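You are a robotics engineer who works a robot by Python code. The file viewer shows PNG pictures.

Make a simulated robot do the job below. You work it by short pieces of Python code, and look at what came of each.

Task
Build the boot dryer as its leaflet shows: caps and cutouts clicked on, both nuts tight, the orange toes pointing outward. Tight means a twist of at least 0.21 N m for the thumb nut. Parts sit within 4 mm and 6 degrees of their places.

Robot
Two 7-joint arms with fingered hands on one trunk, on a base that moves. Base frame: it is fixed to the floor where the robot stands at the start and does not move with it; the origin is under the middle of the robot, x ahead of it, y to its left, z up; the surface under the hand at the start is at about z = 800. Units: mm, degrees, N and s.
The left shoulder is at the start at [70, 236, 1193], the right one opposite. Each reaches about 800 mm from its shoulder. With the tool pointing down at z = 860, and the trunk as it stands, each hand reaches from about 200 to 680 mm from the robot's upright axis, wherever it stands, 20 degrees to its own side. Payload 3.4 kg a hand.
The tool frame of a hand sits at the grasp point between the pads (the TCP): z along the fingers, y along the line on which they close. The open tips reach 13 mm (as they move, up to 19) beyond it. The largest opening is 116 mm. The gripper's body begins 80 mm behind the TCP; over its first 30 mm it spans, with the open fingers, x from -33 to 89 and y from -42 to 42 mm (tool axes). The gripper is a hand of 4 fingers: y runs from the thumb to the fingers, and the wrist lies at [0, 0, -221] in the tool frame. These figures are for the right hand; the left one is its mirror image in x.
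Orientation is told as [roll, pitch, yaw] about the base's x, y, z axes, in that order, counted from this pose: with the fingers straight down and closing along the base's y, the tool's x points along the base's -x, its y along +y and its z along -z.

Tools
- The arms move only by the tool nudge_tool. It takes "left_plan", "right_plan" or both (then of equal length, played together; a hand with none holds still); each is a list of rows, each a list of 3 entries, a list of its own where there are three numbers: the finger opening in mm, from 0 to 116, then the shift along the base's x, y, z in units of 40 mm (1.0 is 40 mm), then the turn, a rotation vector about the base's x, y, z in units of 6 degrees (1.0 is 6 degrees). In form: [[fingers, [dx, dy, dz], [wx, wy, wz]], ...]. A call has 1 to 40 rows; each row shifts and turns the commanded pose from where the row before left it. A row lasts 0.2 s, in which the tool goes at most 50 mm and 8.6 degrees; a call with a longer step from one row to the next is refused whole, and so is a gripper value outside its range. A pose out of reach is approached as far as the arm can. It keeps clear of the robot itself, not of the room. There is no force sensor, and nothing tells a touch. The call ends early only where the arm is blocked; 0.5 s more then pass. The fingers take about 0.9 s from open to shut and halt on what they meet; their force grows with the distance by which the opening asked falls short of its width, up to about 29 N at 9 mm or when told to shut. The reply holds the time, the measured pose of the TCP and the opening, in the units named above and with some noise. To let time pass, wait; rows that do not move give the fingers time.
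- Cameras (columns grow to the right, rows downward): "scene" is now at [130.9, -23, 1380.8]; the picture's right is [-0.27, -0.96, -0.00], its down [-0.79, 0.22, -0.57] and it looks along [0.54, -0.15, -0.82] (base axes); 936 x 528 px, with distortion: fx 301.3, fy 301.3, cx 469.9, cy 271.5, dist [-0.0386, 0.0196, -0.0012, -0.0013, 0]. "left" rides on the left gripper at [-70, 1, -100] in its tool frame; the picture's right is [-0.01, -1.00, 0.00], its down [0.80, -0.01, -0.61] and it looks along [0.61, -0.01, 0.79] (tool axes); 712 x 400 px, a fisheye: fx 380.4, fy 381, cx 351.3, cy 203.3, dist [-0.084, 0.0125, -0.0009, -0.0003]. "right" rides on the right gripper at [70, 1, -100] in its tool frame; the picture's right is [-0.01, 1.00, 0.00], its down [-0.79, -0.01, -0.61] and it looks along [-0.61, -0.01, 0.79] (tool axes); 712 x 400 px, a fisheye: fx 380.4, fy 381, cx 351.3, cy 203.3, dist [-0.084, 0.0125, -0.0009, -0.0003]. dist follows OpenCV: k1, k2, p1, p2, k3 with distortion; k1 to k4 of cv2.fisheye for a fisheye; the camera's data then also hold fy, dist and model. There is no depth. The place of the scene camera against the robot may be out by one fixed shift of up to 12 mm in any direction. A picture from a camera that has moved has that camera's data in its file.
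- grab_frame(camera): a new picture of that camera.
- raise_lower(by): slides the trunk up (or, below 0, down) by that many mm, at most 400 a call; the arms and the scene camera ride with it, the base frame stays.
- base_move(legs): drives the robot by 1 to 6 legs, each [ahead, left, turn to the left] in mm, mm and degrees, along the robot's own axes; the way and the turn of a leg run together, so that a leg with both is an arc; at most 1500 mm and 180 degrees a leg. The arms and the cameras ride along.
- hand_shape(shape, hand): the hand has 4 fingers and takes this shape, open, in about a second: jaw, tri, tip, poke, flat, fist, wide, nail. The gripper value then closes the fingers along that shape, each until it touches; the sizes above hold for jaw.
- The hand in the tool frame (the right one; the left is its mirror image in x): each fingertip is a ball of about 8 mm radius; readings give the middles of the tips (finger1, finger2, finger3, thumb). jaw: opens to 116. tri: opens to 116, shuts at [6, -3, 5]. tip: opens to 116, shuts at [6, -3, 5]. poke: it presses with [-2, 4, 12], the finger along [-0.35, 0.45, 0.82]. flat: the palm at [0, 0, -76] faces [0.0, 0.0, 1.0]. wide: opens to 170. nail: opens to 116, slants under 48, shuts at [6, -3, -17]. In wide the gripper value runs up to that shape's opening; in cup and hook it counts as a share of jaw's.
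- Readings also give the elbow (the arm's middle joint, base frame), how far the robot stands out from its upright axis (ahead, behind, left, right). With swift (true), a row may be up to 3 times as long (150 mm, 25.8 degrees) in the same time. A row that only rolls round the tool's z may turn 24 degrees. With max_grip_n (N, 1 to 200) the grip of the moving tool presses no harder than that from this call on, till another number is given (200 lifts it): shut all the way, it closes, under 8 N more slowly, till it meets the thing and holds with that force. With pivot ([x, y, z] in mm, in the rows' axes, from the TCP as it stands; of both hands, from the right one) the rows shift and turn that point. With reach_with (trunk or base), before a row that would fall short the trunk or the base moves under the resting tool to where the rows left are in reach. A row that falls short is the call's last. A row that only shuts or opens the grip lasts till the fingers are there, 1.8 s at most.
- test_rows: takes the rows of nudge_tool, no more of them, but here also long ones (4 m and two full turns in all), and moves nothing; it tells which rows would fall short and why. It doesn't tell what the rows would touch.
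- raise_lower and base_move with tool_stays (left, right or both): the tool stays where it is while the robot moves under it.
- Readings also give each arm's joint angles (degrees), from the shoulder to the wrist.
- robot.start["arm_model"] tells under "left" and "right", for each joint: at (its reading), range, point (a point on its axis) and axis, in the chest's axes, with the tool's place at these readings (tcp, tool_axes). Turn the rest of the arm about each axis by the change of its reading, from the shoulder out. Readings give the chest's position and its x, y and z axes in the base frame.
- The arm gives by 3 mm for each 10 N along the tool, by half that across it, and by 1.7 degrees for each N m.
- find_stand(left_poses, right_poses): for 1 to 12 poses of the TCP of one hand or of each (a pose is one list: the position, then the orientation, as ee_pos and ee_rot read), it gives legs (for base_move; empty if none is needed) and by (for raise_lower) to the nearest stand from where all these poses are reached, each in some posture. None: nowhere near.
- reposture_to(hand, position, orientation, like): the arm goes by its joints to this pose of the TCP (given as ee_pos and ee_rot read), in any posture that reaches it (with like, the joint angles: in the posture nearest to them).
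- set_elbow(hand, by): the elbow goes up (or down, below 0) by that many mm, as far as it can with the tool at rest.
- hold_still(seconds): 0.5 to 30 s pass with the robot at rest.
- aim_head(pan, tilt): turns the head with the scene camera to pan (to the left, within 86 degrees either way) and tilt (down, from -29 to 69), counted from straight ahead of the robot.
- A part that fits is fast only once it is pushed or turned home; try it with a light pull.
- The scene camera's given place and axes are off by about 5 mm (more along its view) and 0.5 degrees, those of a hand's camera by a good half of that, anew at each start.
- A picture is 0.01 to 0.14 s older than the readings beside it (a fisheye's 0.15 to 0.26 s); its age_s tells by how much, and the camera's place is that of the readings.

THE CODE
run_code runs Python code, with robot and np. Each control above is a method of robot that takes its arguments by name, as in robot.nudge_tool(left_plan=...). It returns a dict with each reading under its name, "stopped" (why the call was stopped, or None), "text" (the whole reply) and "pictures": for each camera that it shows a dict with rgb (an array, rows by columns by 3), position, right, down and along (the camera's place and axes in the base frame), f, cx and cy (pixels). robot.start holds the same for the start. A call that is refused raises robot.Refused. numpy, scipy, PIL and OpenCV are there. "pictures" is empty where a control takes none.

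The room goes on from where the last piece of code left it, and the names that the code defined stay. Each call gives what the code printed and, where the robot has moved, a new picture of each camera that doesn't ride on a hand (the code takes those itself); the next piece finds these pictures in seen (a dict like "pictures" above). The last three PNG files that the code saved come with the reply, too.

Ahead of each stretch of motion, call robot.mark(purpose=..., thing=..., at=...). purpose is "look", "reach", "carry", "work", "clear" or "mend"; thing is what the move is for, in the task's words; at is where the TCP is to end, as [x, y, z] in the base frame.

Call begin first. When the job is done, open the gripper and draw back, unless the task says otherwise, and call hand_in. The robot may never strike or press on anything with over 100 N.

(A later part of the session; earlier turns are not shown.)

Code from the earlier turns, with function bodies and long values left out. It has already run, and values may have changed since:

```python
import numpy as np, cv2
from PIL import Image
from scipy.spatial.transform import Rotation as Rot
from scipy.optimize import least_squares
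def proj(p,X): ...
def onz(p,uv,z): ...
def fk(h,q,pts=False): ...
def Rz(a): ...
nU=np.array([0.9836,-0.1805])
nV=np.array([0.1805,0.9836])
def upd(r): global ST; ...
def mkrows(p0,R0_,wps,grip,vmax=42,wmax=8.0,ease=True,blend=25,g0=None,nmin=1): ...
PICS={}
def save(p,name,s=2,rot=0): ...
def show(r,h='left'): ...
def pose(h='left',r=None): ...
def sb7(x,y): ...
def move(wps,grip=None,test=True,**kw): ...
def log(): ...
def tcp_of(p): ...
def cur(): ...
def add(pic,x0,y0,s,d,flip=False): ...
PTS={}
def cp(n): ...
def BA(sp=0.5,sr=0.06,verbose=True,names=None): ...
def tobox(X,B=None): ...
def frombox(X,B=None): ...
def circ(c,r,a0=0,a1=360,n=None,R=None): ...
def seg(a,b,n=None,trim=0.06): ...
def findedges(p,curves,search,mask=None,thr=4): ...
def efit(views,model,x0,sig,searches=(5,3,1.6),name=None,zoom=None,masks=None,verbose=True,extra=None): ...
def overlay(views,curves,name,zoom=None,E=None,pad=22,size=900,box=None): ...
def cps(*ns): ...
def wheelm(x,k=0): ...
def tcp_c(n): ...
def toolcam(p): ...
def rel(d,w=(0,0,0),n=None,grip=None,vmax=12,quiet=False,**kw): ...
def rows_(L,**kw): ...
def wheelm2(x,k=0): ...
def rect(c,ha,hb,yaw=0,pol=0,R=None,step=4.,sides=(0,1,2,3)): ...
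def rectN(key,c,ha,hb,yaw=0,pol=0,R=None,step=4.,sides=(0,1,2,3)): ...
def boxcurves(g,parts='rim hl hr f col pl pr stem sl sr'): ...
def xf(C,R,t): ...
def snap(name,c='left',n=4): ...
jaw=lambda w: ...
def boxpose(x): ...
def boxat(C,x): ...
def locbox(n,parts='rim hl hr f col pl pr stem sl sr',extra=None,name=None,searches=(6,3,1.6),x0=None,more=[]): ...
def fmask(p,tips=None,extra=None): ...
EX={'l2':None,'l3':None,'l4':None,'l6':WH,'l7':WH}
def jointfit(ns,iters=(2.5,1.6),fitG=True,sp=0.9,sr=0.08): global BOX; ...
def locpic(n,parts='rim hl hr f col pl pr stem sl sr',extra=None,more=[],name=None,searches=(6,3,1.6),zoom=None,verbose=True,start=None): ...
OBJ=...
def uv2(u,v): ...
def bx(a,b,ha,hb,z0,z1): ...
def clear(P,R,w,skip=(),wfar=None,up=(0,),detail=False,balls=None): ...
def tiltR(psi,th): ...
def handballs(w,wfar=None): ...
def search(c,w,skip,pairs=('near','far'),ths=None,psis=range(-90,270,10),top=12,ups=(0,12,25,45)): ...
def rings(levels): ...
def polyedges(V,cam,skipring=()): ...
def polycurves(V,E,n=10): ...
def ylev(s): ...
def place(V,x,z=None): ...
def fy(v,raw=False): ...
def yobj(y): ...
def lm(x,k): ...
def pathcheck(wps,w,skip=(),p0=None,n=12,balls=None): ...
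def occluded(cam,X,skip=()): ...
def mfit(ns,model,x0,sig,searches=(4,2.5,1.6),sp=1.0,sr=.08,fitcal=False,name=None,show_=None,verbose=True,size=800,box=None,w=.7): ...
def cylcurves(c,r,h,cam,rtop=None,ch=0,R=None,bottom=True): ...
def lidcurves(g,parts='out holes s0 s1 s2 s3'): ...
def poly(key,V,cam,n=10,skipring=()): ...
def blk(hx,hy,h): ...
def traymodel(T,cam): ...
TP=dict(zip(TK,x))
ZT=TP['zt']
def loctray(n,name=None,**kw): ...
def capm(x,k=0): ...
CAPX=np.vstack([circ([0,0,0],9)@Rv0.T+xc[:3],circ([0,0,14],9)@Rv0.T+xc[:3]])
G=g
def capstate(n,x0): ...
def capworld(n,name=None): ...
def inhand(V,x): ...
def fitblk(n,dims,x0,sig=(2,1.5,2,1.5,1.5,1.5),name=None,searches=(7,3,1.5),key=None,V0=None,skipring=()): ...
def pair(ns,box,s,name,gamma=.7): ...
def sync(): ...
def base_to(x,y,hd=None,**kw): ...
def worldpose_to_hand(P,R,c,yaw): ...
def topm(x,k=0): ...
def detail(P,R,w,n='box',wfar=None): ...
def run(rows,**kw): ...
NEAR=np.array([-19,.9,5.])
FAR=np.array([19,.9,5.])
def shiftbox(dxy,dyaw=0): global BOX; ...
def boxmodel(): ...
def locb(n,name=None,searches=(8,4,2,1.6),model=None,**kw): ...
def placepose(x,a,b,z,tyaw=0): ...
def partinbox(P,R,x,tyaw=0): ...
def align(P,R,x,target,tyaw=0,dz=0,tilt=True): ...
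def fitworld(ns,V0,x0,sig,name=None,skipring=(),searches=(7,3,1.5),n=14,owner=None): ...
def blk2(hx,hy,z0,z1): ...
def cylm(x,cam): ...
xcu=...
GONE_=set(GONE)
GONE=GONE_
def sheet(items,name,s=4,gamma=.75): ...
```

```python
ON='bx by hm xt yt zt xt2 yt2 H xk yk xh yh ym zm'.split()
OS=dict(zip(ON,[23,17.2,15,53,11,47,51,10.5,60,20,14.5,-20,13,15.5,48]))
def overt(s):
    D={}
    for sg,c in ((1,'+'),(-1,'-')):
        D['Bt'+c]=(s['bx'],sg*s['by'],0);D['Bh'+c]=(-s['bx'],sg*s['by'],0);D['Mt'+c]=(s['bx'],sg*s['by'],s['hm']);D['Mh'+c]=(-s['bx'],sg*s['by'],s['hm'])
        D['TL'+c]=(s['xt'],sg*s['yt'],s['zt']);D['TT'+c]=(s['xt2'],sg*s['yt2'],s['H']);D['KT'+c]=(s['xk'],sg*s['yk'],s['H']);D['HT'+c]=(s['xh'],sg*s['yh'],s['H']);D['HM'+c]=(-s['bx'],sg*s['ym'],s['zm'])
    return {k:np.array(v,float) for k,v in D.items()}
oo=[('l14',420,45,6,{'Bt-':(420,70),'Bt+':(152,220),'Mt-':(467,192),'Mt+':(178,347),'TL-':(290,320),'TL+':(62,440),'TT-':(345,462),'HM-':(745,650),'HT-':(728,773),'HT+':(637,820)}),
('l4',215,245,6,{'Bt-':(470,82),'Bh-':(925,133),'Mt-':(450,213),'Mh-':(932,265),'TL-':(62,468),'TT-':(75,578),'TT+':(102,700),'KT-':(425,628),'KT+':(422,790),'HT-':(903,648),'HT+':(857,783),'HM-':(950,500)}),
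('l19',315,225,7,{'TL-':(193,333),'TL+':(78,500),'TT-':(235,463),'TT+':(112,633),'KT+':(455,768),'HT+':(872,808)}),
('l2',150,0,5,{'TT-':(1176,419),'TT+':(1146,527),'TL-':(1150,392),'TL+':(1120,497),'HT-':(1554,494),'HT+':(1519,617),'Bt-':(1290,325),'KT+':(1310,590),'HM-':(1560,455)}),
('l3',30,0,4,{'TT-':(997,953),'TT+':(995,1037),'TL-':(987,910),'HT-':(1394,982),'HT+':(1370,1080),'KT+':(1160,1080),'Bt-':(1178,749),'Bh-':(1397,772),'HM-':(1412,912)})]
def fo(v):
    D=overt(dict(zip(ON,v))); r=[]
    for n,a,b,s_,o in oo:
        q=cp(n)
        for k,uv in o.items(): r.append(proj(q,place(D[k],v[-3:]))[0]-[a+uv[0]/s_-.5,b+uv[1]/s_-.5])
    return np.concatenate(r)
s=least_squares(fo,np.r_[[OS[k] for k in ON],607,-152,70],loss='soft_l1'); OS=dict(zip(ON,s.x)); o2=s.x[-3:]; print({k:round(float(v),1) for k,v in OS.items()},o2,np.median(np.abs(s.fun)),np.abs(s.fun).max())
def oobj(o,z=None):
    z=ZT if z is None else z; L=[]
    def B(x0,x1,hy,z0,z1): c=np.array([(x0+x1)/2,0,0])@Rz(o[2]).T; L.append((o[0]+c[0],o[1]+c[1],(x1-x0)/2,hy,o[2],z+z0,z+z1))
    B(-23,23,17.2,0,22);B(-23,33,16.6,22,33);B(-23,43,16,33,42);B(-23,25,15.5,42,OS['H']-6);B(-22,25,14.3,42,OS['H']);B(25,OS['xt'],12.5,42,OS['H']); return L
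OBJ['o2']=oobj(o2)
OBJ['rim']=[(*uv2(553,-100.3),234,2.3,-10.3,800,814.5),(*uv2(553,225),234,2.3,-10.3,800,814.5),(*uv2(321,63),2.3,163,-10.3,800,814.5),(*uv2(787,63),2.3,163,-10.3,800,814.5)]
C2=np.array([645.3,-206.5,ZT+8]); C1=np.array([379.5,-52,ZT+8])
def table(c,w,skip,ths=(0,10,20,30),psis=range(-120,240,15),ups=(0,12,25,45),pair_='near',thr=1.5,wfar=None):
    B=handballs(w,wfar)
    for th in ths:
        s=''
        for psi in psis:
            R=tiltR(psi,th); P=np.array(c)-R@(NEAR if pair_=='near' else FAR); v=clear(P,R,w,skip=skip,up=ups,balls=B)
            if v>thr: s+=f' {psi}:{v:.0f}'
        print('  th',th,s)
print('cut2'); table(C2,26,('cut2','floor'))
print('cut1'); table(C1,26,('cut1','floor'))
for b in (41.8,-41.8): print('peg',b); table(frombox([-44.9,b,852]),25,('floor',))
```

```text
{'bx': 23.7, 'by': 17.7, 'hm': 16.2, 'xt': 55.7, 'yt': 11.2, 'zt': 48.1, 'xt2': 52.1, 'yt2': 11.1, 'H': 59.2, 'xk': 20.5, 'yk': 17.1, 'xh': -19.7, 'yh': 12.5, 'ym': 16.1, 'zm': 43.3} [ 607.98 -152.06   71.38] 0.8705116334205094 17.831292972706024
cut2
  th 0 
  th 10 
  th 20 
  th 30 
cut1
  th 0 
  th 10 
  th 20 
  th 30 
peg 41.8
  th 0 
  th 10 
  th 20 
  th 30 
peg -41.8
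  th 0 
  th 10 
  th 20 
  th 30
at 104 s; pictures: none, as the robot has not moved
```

```python
r=s.fun.reshape(-1,2); names=[(n,k) for n,a,b,s_,o in oo for k in o]; print([(n,x.round(1)) for n,x in zip(names,r) if np.abs(x).max()>2.5])
def best(c,w,skip,ths=(0,10,20,30),psis=range(-120,240,10),ups=(0,12,25,45),pair_='near',top=3,rolls=(0,),wfar=None):
    B=handballs(w,wfar)
    for th in ths:
        out=[]
        for psi in psis:
          for ro in rolls:
            R=tiltR(psi,th)@Rot.from_euler('x',ro,degrees=True).as_matrix(); P=np.array(c)-R@(NEAR if pair_=='near' else FAR); out.append((clear(P,R,w,skip=skip,up=ups,balls=B,detail=True),psi,ro))
        out.sort(key=lambda a:-a[0][0][1]); print('  th',th,[(o[1],o[2],o[0][:2]) for o in out[:top]])
print('cut2'); best(C2,25,('cut2','floor'),ths=(0,10,20,30,40))
print('cut1'); best(C1,25,('cut1','floor'),ths=(0,10,20,30,40))
for b in (41.8,-41.8): print('peg',b); best(frombox([-44.9,b,852]),22,('floor',),ths=(0,10,20,30,40))
```

```text
[(('l14', 'Bt-'), array([ 2.7, -0.9])), (('l14', 'HT+'), array([-17.8,   8.1])), (('l4', 'KT-'), array([-0.4, -4.6])), (('l4', 'KT+'), array([ 0.7, -3.1])), (('l4', 'HT-'), array([-2.1,  3.2])), (('l19', 'KT+'), array([ 0.3, -3.2])), (('l2', 'TL+'), array([0.5, 2.7]))]
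cut2
  th 0 [(80, 0, [('rim', 3.1), ('box', 6.5)]), (90, 0, [('rim', -0.3), ('box', -0.3)]), (70, 0, [('rim', -0.4), ('box', 4.9)])]
  th 10 [(80, 0, [('rim', 3.1), ('o2', 5.3)]), (90, 0, [('rim', -0.3), ('box', 0.3)]), (70, 0, [('o2', -1.9), ('rim', -0.4)])]
  th 20 [(90, 0, [('rim', -0.3), ('box', 1.9)]), (100, 0, [('rim', -3.6), ('box', -0.5)]), (170, 0, [('rim', -4.1), ('box', -1.2)])]
  th 30 [(100, 0, [('rim', -3.6), ('o2', -0.6)]), (-20, 0, [('box', -4.5), ('o2', -4.3)]), (10, 0, [('o2', -4.8), ('rim', -3.7)])]
  th 40 [(0, 0, [('rim', -2.7), ('o2', -1.5)]), (-10, 0, [('o2', -3.3), ('box', -3.2)]), (10, 0, [('rim', -3.7), ('o2', -1.1)])]
cut1
  th 0 [(50, 0, [('o1', -5.2), ('nut1', -2.3)]), (-10, 0, [('o1', -8.7), ('lid', -4.8)]), (170, 0, [('green', -10.1), ('o1', -6.7)])]
  th 10 [(50, 0, [('o1', -5.4), ('nut1', -1.5)]), (180, 0, [('lid', -8.1), ('o1', -6.5)]), (-120, 0, [('lid', -9.5), ('nut1', -6.6)])]
  th 20 [(200, 0, [('lid', -3.1), ('o1', -1.2)]), (210, 0, [('lid', -3.1), ('nut1', 0.2)]), (220, 0, [('lid', -3.1), ('nut1', -2.8)])]
  th 30 [(210, 0, [('o1', -3.6), ('nut1', -1.6)]), (220, 0, [('nut1', -4.2), ('lid', 2.9)]), (50, 0, [('o1', -5.7), ('green', -2.2)])]
  th 40 [(50, 0, [('green', -3.1), ('o1', -2.3)]), (220, 0, [('nut1', -5.7), ('o1', -5.3)]), (60, 0, [('o1', -7.0), ('green', -4.6)])]
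peg 41.8
  th 0 [(110, 0, [('wheel', -1.7), ('box', 3.2)]), (100, 0, [('wheel', -2.0), ('box', -0.3)]), (120, 0, [('wheel', -2.0), ('box', -0.5)])]
  th 10 [(110, 0, [('box', 1.8), ('H1', 3.3)]), (120, 0, [('H1', 0.9), ('box', 3.5)]), (130, 0, [('box', -1.1), ('H1', -0.8)])]
  th 20 [(110, 0, [('box', -0.6), ('H1', 1.2)]), (120, 0, [('H1', -0.6), ('box', 3.5)]), (50, 0, [('box', -1.9), ('wheel', 10.7)])]
  th 30 [(180, 0, [('H1', 0.0), ('box', 0.7)]), (50, 0, [('box', -0.9), ('wheel', 10.7)]), (-100, 0, [('box', -1.8), ('H1', 0.0)])]
  th 40 [(40, 0, [('box', 1.4), ('wheel', 8.5)]), (-90, 0, [('box', -0.5), ('H1', 5.4)]), (30, 0, [('box', -0.5), ('wheel', 6.6)])]
peg -41.8
  th 0 [(150, 0, [('wheel', -2.0), ('H2', -1.8)]), (190, 0, [('wheel', -2.0), ('box', 1.9)]), (200, 0, [('wheel', -2.0), ('box', 3.2)])]
  th 10 [(190, 0, [('H2', 3.1), ('box', 3.3)]), (180, 0, [('box', 1.1), ('H2', 1.3)]), (200, 0, [('box', -2.3), ('wheel', 4.6)])]
  th 20 [(190, 0, [('box', 1.1), ('H2', 1.2)]), (180, 0, [('H2', -0.1), ('box', 3.9)]), (170, 0, [('H2', -0.8), ('box', -0.2)])]
  th 30 [(120, 0, [('box', -0.1), ('H2', 0.0)]), (50, 0, [('box', -0.9), ('H2', 0.0)]), (130, 0, [('box', -1.3), ('H2', 0.8)])]
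  th 40 [(40, 0, [('box', 1.4), ('H2', 5.4)]), (-90, 0, [('box', -0.5), ('wheel', 8.2)]), (-100, 0, [('box', -1.0), ('wheel', 10.3)])]
at 104 s; pictures: none, as the robot has not moved
```

```python
oo[0][4].pop('HT+')
for o in oo:
    for k in ('KT-','KT+'): o[4].pop(k,None)
s=least_squares(fo,np.r_[[OS[k] for k in ON],o2],loss='soft_l1'); OS=dict(zip(ON,s.x)); o2=s.x[-3:]; OS.update(xk=21,yk=14.8); print({k:round(float(v),1) for k,v in OS.items()},o2,np.median(np.abs(s.fun)))
OBJ['o2']=oobj(o2)
sheet([('L0',(385,20,545,170)),('R0',(440,0,570,90))],'a.png',6)
S4=PICS['S1']; sheet([('S1',(435,290,520,355)),('l2',(335,225,455,315))],'b.png',9)
```

```text
{'bx': 23.6, 'by': 17.8, 'hm': 16.0, 'xt': 55.7, 'yt': 11.2, 'zt': 48.1, 'xt2': 52.0, 'yt2': 11.1, 'H': 58.7, 'xk': 21.0, 'yk': 14.8, 'xh': -19.8, 'yh': 13.3, 'ym': 16.4, 'zm': 43.2} [ 607.77 -152.     71.2 ] 0.7920605517877561
a.png [   0  960 1740]
b.png [   0  765 1845]
at 104 s; pictures: a.png, b.png
```

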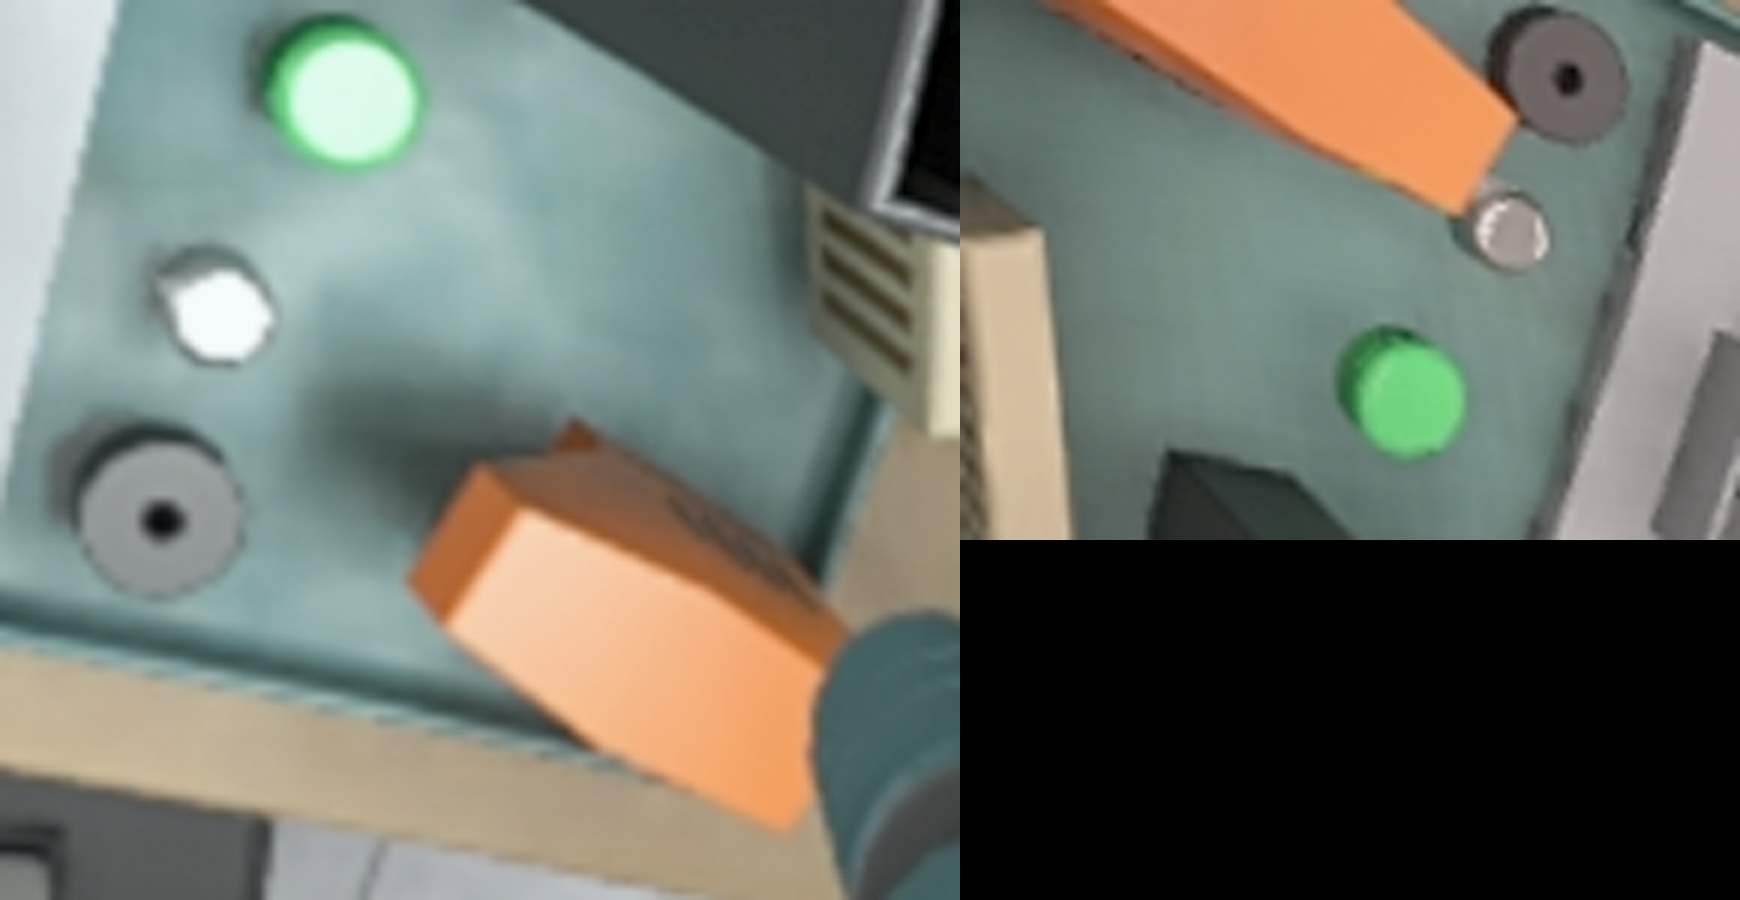

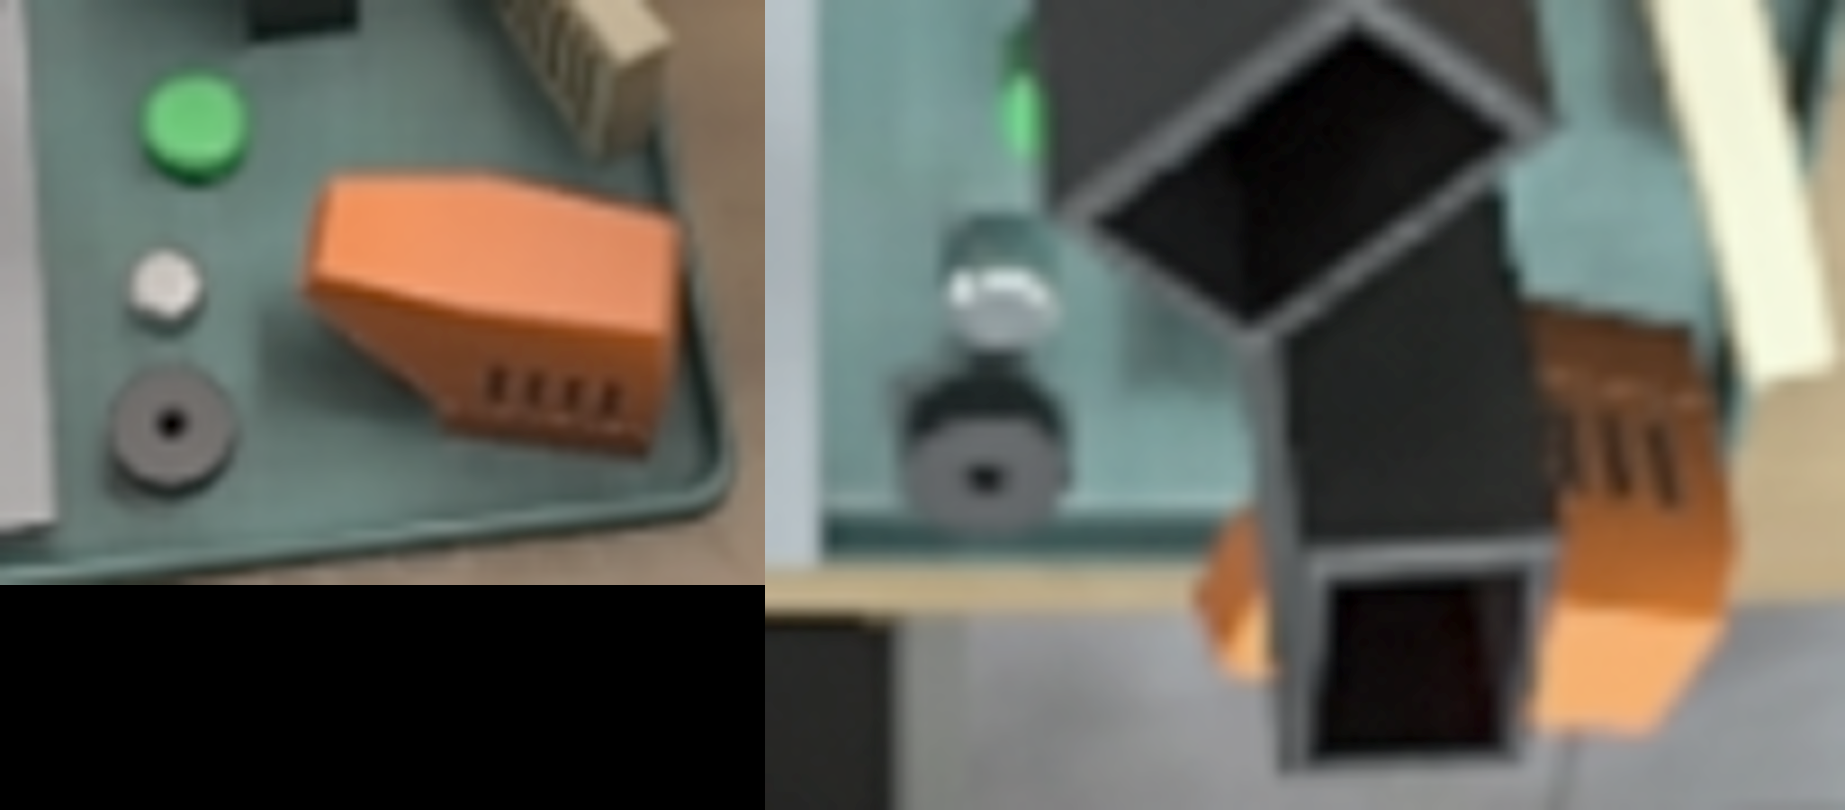

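```python
oo1=[('L0',385,20,6,{'TT-':(522,510),'TT+':(443,625),'TL-':(483,463),'TL+':(406,580),'Bt-':(577,418),'HT+':(790,833)}),('l2',335,225,9,{'Bh-':(925,328),'HT-':(960,617),'HT+':(888,733),'HM-':(975,545),'TL+':(428,600)})]
def fo1(v):
    D=overt(OS); return np.concatenate([proj(cp(n),place(D[k],v))[0]-[a+uv[0]/s_-.5,b+uv[1]/s_-.5] for n,a,b,s_,o in oo1 for k,uv in o.items()])
s=least_squares(fo1,[340,-130,60],loss='soft_l1'); o1=s.x; print(o1,np.abs(s.fun).max()); OBJ['o1']=oobj(o1)
q=cp('L0'); f6=lambda x,y:(385+x/6-.5,20+y/6-.5)
for n,c,e1,e2,z in [('nut1',(161,521),(78,520),(245,520),822),('cut1',(222,318),(168,318),(276,318),820),('green',(352,102),(272,100),(428,100),820)]:
    print(n,onz(q,f6(*c),z),np.linalg.norm(onz(q,f6(*e1),z)-onz(q,f6(*e2),z))/2,PTS[n])
CYL=set()
def sdf(C,o):
    cx,cy,hx,hy,yaw,z0,z1=o; L=C-[cx,cy,(z0+z1)/2]
    if hx==hy: q=np.c_[np.hypot(L[:,0],L[:,1])-hx,np.abs(L[:,2])-(z1-z0)/2]
    else: q=np.abs(L@Rz(yaw))-[hx,hy,(z1-z0)/2]
    return np.linalg.norm(np.maximum(q,0),axis=1)+np.minimum(q.max(1),0)
def clear(P,R,w,skip=(),wfar=None,up=(0,),detail=False,balls=None):
    B=handballs(w,wfar) if balls is None else balls; out={}
    C=np.vstack([B[:,:3]@R.T+P+[0,0,u] for u in up]); rad=np.tile(B[:,3],len(up))
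    for n,L in OBJ.items():
        if n in skip: continue
        for o in L:
            if np.hypot(o[0]-P[0],o[1]-P[1])>260+max(o[2],o[3]): continue
            out[n]=min(out.get(n,1e9),(sdf(C,o)-rad).min())
    s=sorted(out.items(),key=lambda a:a[1])
    return [(n,round(float(d),1)) for n,d in s[:3]] if detail else s[0][1]
OBJ['box']=OBJ['box'][:4]+[bx(-57.8,0,8.7,8.7,804,860),bx(-57.8,0,3.1,3.1,804,887)]+[bx(0,s_*125.6,r_,r_,804,z_) for s_ in(1,-1) for r_,z_ in((8.8,870),(2.8,888))]+[bx(-44.9,s_*41.8,r_,r_,804,z_) for s_ in(1,-1) for r_,z_ in((7.9,844),(2.6,852))]
OBJ['wheel']=[bx(0,0,27.7,27.7,817,846),bx(0,0,8.7,8.7,846,861)]
OBJ['nut1']=[(345,-44.8,12.6,12.6,0,ZT,822)];OBJ['nut2']=[(743.5,-22,12.6,12.6,0,ZT,822)];OBJ['green']=[(417.8,-69.3,11.6,11.6,0,ZT,820.5)];OBJ['cut1']=[(379.7,-52,8.6,8.6,0,ZT,820)];OBJ['cut2']=[(645.3,-206.5,8.6,8.6,0,ZT,820)]
OBJ['lid']=[(TP['lidx'],TP['lidy'],84.5,144.7,TP['lidw'],ZT+10,823.5),(TP['lidx'],TP['lidy'],79,139,TP['lidw'],ZT,820)]+[(*(np.array([a,b,0])@Rz(TP['lidw']).T+[TP['lidx'],TP['lidy'],0])[:2],17.3,22.8,TP['lidw'],823,844.5) for a in(-45.6,46) for b in(64,-64)]
print('cut1'); best(C1,24,('cut1','floor'),ths=(0,10,20,25,30,35,45),psis=range(-120,240,5),top=3)
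```

```text
[ 337.88 -132.41   65.68] 1.3902585187155978
nut1 [344.92 -45.29 822.  ] 13.490354772246267 [343.58 -44.72 821.15]
cut1 [379.48 -52.54 820.  ] 8.53461149189523 [378.24 -51.78 817.75]
green [416.95 -69.98 820.  ] 12.269366030249603 [416.43 -68.96 816.43]
cut1
  th 0 [(55, 0, [('nut1', -3.8), ('o1', -2.2)]), (60, 0, [('nut1', -5.4), ('o1', -2.5)]), (50, 0, [('o1', -5.8), ('nut1', -2.1)])]
  th 10 [(55, 0, [('nut1', -2.8), ('o1', -2.0)]), (60, 0, [('nut1', -4.4), ('o1', -2.5)]), (50, 0, [('o1', -5.5), ('nut1', -0.9)])]
  th 20 [(55, 0, [('green', -2.2), ('o1', -1.8)]), (60, 0, [('nut1', -3.5), ('o1', -2.7)]), (-80, 0, [('lid', -3.6), ('nut1', -3.2)])]
  th 25 [(210, 0, [('lid', -0.6), ('o1', 0.3)]), (215, 0, [('lid', -0.6), ('nut1', -0.5)]), (205, 0, [('o1', -2.2), ('lid', -0.6)])]
  th 30 [(215, 0, [('nut1', -1.4), ('o1', 0.0)]), (60, 0, [('green', -2.8), ('nut1', -2.7)]), (55, 0, [('green', -3.1), ('nut1', -1.4)])]
  th 35 [(215, 0, [('o1', -3.0), ('nut1', -2.4)]), (60, 0, [('green', -3.1), ('nut1', -2.5)]), (55, 0, [('green', -3.5), ('nut1', -1.4)])]
  th 45 [(60, 0, [('green', -3.6), ('nut1', -2.5)]), (65, 0, [('nut1', -3.6), ('green', -2.3)]), (55, 0, [('green', -4.4), ('lid', -2.6)])]
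at 104 s; pictures: none, as the robot has not moved
```

```python
import inspect
names=[k for k,v in list(globals().items()) if callable(v) and getattr(v,'__module__',None) in ('__main__',None,'builtins') and hasattr(v,'__code__')]
out=[]
for k in names:
    v=globals()[k]
    try: out.append(k+str(inspect.signature(v))[:90])
    except Exception as e: out.append(k+'?')
print('; '.join(out)[:3800])
```

```text
grab(c, n=1); crop(p, x0, y0, x1, y1, s, name, rot=0, grid=False); Kof(p); Rof(p); ray(p, uv); proj(p, X); onz(p, uv, z); tri(obs); sb(x, y); sc(x, y); rb(x, y); rc(x, y); l2(x, y); toolR(rpy); rpyof(R); tips(st, h); corr(p, c); sa(x, y); res(v); fk(h, q, pts=False); Rz(a); ik(h, pos, R, stand, q0, zc=1193); feas(stand, zc, pos, yaws=range(-120, 241, 30)); upd(r); pose(h='left', r=None); mkrows(p0, R0_, wps, grip, vmax=42, wmax=8.0, ease=True, blend=25, g0=None, nmin=1); show(r, h='left'); snap(name, c='left', n=4); save(p, name, s=2, rot=0); sb7(x, y); move(wps, grip=None, test=True, **kw); log(); tcp_of(p); cur(); add(pic, x0, y0, s, d, flip=False); cp(n); BA(sp=0.5, sr=0.06, verbose=True, names=None); tobox(X, B=None); frombox(X, B=None); circ(c, r, a0=0, a1=360, n=None, R=None); seg(a, b, n=None, trim=0.06); findedges(p, curves, search, mask=None, thr=4); efit(views, model, x0, sig, searches=(5, 3, 1.6), name=None, zoom=None, masks=None, verbose=Tr; overlay(views, curves, name, zoom=None, E=None, pad=22, size=900, box=None); cps(*ns); wheelm(x, k=0); tcp_c(n); toolcam(p); rel(d, w=(0, 0, 0), n=None, grip=None, vmax=12, quiet=False, **kw); rows_(L, **kw); wheelm2(x, k=0); rect(c, ha, hb, yaw=0, pol=0, R=None, step=4.0, sides=(0, 1, 2, 3)); rectN(key, c, ha, hb, yaw=0, pol=0, R=None, step=4.0, sides=(0, 1, 2, 3)); boxcurves(g, parts='rim hl hr f col pl pr stem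 sl sr'); xf(C, R, t); fmask(p, tips=None, extra=None); _snap(name, c='left', n=4); jaw(w); boxpose(x); boxat(C, x); locbox(n, parts='rim hl hr f col pl pr stem sl sr', extra=None, name=None, searches=(6, 3, 1.6),; jointfit(ns, iters=(2.5, 1.6), fitG=True, sp=0.9, sr=0.08); locpic(n, parts='rim hl hr f col pl pr stem sl sr', extra=None, more=[], name=None, searches=(6,; uv2(u, v); bx(a, b, ha, hb, z0, z1); handballs(w, wfar=None); clear(P, R, w, skip=(), wfar=None, up=(0,), detail=False, balls=None); tiltR(psi, th); search(c, w, skip, pairs=('near', 'far'), ths=None, psis=range(-90, 270, 10), top=12, ups=(0, 12; rings(levels); polyedges(V, cam, skipring=()); polycurves(V, E, n=10); ylev(s); place(V, x, z=None); fy(v, raw=False); yobj(y); lidcurves(g, parts='out holes s0 s1 s2 s3'); lm(x, k); pathcheck(wps, w, skip=(), p0=None, n=12, balls=None); occluded(cam, X, skip=()); mfit(ns, model, x0, sig, searches=(4, 2.5, 1.6), sp=1.0, sr=0.08, fitcal=False, name=None, sho; cylcurves(c, r, h, cam, rtop=None, ch=0, R=None, bottom=True); poly(key, V, cam, n=10, skipring=()); blk(hx, hy, h); traymodel(T, cam); loctray(n, name=None, **kw); capm(x, k=0); capstate(n, x0); capworld(n, name=None); inhand(V, x); fitblk(n, dims, x0, sig=(2, 1.5, 2, 1.5, 1.5, 1.5), name=None, searches=(7, 3, 1.5), key=None, V; partinbox(P, R, x, tyaw=0); pair(ns, box, s, name, gamma=0.7); align(P, R, x, target, tyaw=0, dz=0, tilt=True); sync(); base_to(x, y, hd=None, **kw); worldpose_to_hand(P, R, c, yaw); topm(x, k=0); detail(P, R, w, n='box', wfar=None); run(rows, **kw); shiftbox(dxy, dyaw=0); boxmodel(); locb(n, name=None, searches=(8, 4, 2, 1.6), model=None, **kw); placepose(x, a, b, z, tyaw=0); fitworld(ns, V0, x0, sig, name=None, skipring=(), searches=(7, 3, 1.5), n=14, owner=None); blk2(hx, hy, z0,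 z1); cylm(x, cam); sheet(items, name, s=4, gamma=0.75); overt(s); fo(v); oobj(o, z=None); table(c, w, skip, ths=(0, 10, 20, 30), psis=range(-120, 240, 15), ups=(0, 12, 25, 45), pair_='n; best(c, w, skip, ths=(0, 10, 20, 30), psis=range(-120, 240, 10), ups=(0, 12, 25, 45), pair_='n; fo1(v); f6(x, y); sdf(C, o)
at 104 s; pictures: none, as the robot has not moved
```

```python
p=snap('s42','scene'); save(p,'a.png',2)
p=snap('l42'); save(p,'b.png',2)
print(sorted(PICS.keys()))
import os; print([f for f in os.listdir('.') if f.endswith('.png')][:100])
```

```text
['L0', 'R0', 'S0', 'S1', 'S2', 'S3', 'l1', 'l10', 'l11', 'l12', 'l13', 'l14', 'l15', 'l16', 'l17', 'l18', 'l19', 'l2', 'l20', 'l21', 'l22', 'l23', 'l24', 'l25', 'l26', 'l27', 'l28', 'l29', 'l3', 'l30', 'l31', 'l32', 'l33', 'l34', 'l35', 'l36', 'l37', 'l38', 'l39', 'l4', 'l40', 'l41', 'l42', 'l5', 'l6', 'l7', 'l8', 'l9', 's42']
['a.png', 'c.png', 'scene.png', 'left.png', 'b.png', 'right.png']
at 104 s; pictures: a.png, b.png
```

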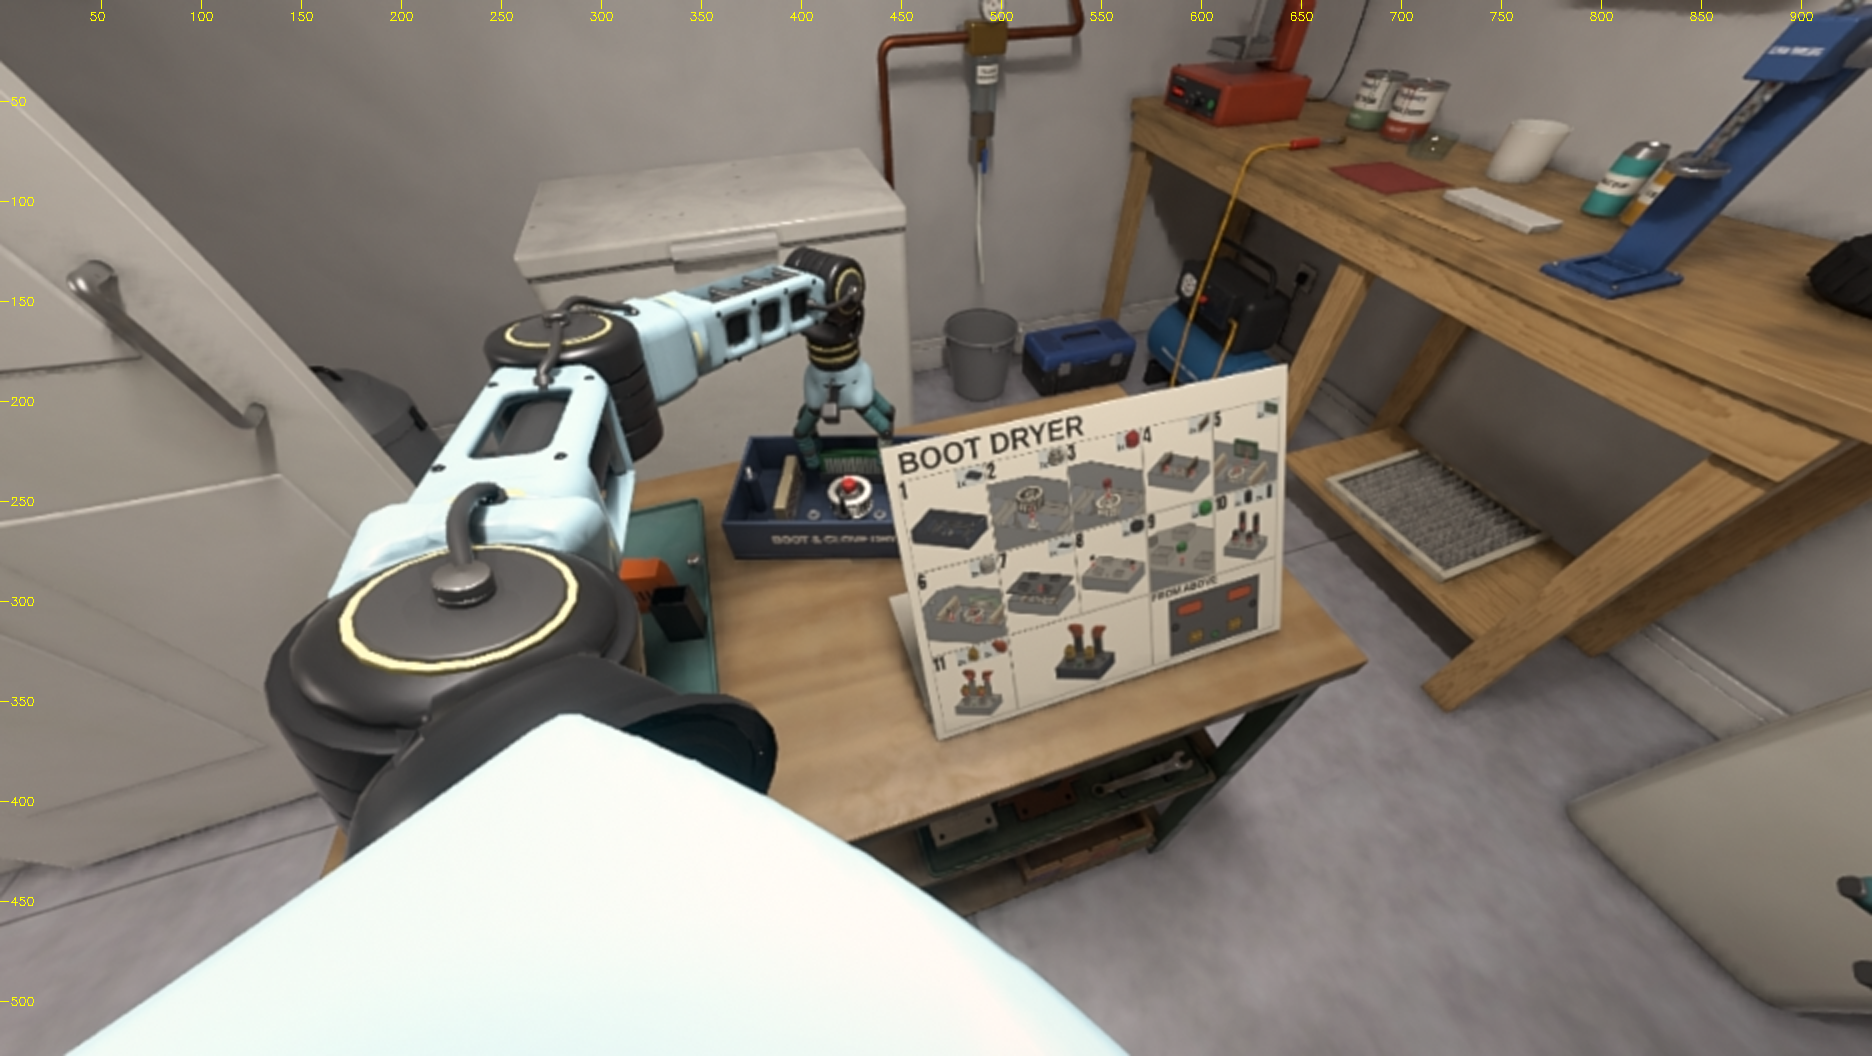

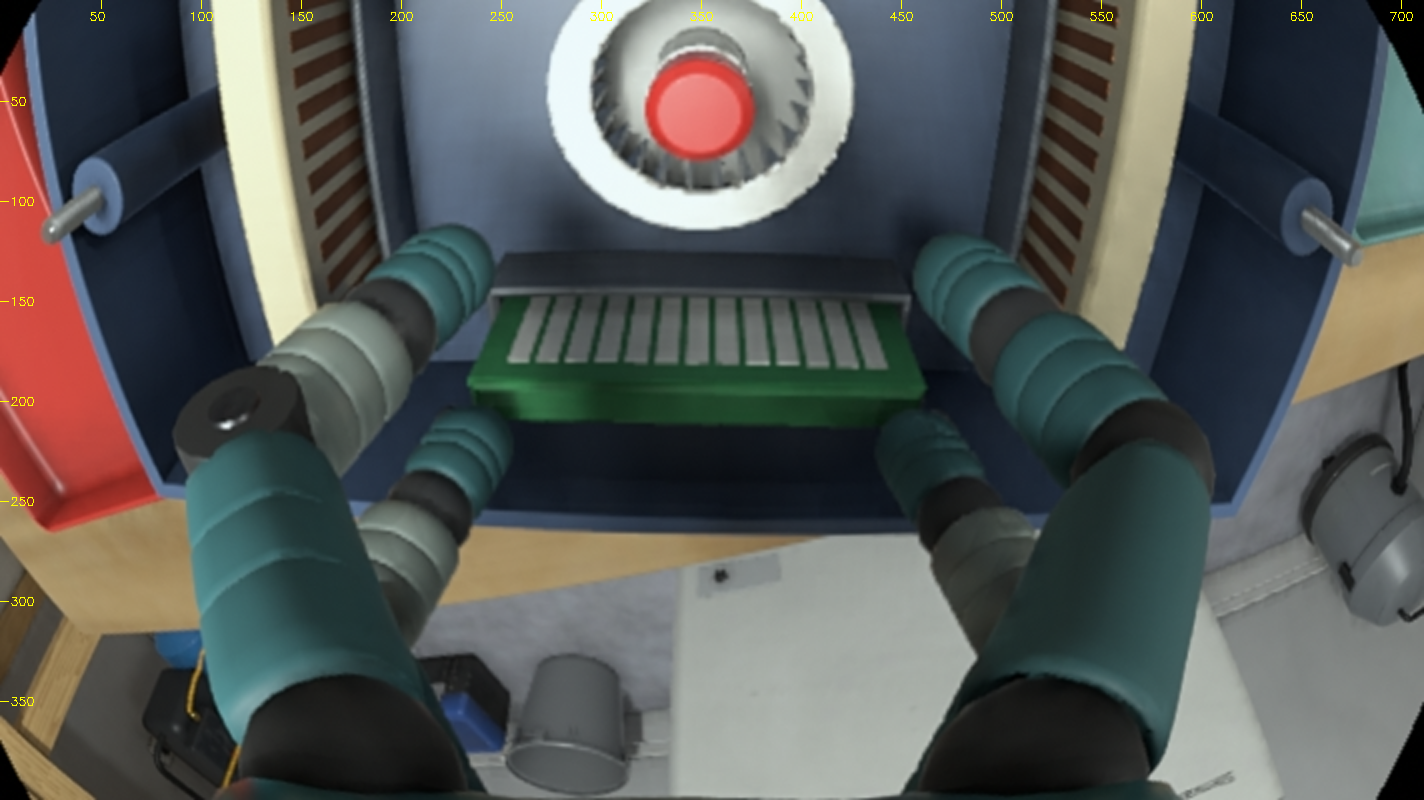

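```python
def views_of(X,top=6,maxd=1e9):
    X=np.array(X,float); o=[]
    for n,p in PICS.items():
        try: q=cp(n)
        except Exception as e: continue
        d=X-q['position']
        if d@q['along']<0.3*np.linalg.norm(d): continue
        u=proj(q,X)[0]; H,W=p['rgb'].shape[:2]
        if 15<u[0]<W-15 and 15<u[1]<H-15: o.append((round(np.linalg.norm(d)),n,u.round().astype(int).tolist(),bool(occluded(q['position'],X[None],skip=('cut1','cut2','nut1','nut2','green','floor'))[0])))
    return sorted(o)[:top]
print(views_of([379.5,-52.4,815],12)); print(views_of([645.3,-206.5,815],12))
print(OBJ['lid'],OBJ['o1'])
```

```text
[(192, 'l27', [122, 185], False), (192, 'l28', [122, 186], False), (192, 'l29', [124, 189], False), (193, 'l26', [122, 190], False), (231, 'l25', [156, 162], False), (358, 'l13', [255, 289], True), (361, 'L0', [420, 71], False), (364, 'l12', [257, 251], False), (382, 'l14', [260, 213], False), (438, 'l11', [349, 328], False), (454, 'R0', [530, 39], False), (513, 'l3', [309, 356], True)]
[(177, 'l5', [427, 286], False), (204, 'l4', [410, 237], False), (223, 'l13', [623, 207], False), (225, 'l20', [525, 261], False), (226, 'l32', [156, 267], False), (231, 'l31', [161, 263], False), (235, 'l12', [609, 147], False), (241, 'l30', [170, 249], False), (244, 'l19', [509, 219], False), (258, 'l14', [583, 95], False), (279, 'l9', [68, 277], True), (291, 'l8', [81, 249], True)]
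[(np.float64(485.4078368071577), np.float64(43.661008978842005), 84.5, 144.7, np.float64(80.47989355604433), np.float64(816.8862438598239), 823.5), (np.float64(485.4078368071577), np.float64(43.661008978842005), 79, 139, np.float64(80.47989355604433), np.float64(806.8862438598239), 820), (np.float64(414.7473159958529), np.float64(9.27422665372238), 17.3, 22.8, np.float64(80.47989355604433), 823, 844.5), (np.float64(540.9844515736115), np.float64(-11.896167795191353), 17.3, 22.8, np.float64(80.47989355604433), 823, 844.5), (np.float64(429.8973795233568), np.float64(99.61267680155586), 17.3, 22.8, np.float64(80.47989355604433), 823, 844.5), (np.float64(556.1345151011153), np.float64(78.44228235264214), 17.3, 22.8, np.float64(80.47989355604433), 823, 844.5)] [(np.float64(337.87791514482456), np.float64(-132.40998193658987), 23.0, 17.2, np.float64(65.67588763475268), np.float64(806.8862438598239), np.float64(828.8862438598239)), (np.float64(339.937404531111), np.float64(-127.8538318657764), 28.0, 16.6, np.float64(65.67588763475268), np.float64(828.8862438598239), np.float64(839.8862438598239)), (np.float64(341.9968939173974), np.float64(-123.29768179496293), 33.0, 16, np.float64(65.67588763475268), np.float64(839.8862438598239), np.float64(848.8862438598239)), (np.float64(338.28981302208183), np.float64(-131.49875192242718), 24.0, 15.5, np.float64(65.67588763475268), np.float64(848.8862438598239), np.float64(859.5858625398575)), (np.float64(338.49576196071047), np.float64(-131.04313691534583), 23.5, 14.3, np.float64(65.67588763475268), np.float64(848.8862438598239), np.float64(865.5858625398575)), (np.float64(354.4884491598906), np.float64(-95.66296773349367), np.float64(15.326825973639686), 12.5, np.float64(65.67588763475268), np.float64(848.8862438598239), np.float64(865.5858625398575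))]
at 104 s; pictures: none, as the robot has not moved
```

```python
sheet([('l27',(40,110,220,300)),('l25',(70,80,250,270))],'a.png',s=5)
sheet([('L0',(300,0,560,200))],'b.png',s=6)
sheet([('l5',(370,230,490,340)),('l4',(350,180,470,290))],'c.png',s=7)
```

```text
a.png [   0  900 1800]
b.png [   0 1560]
c.png [   0  840 1680]
at 104 s; pictures: a.png, b.png, c.png
```

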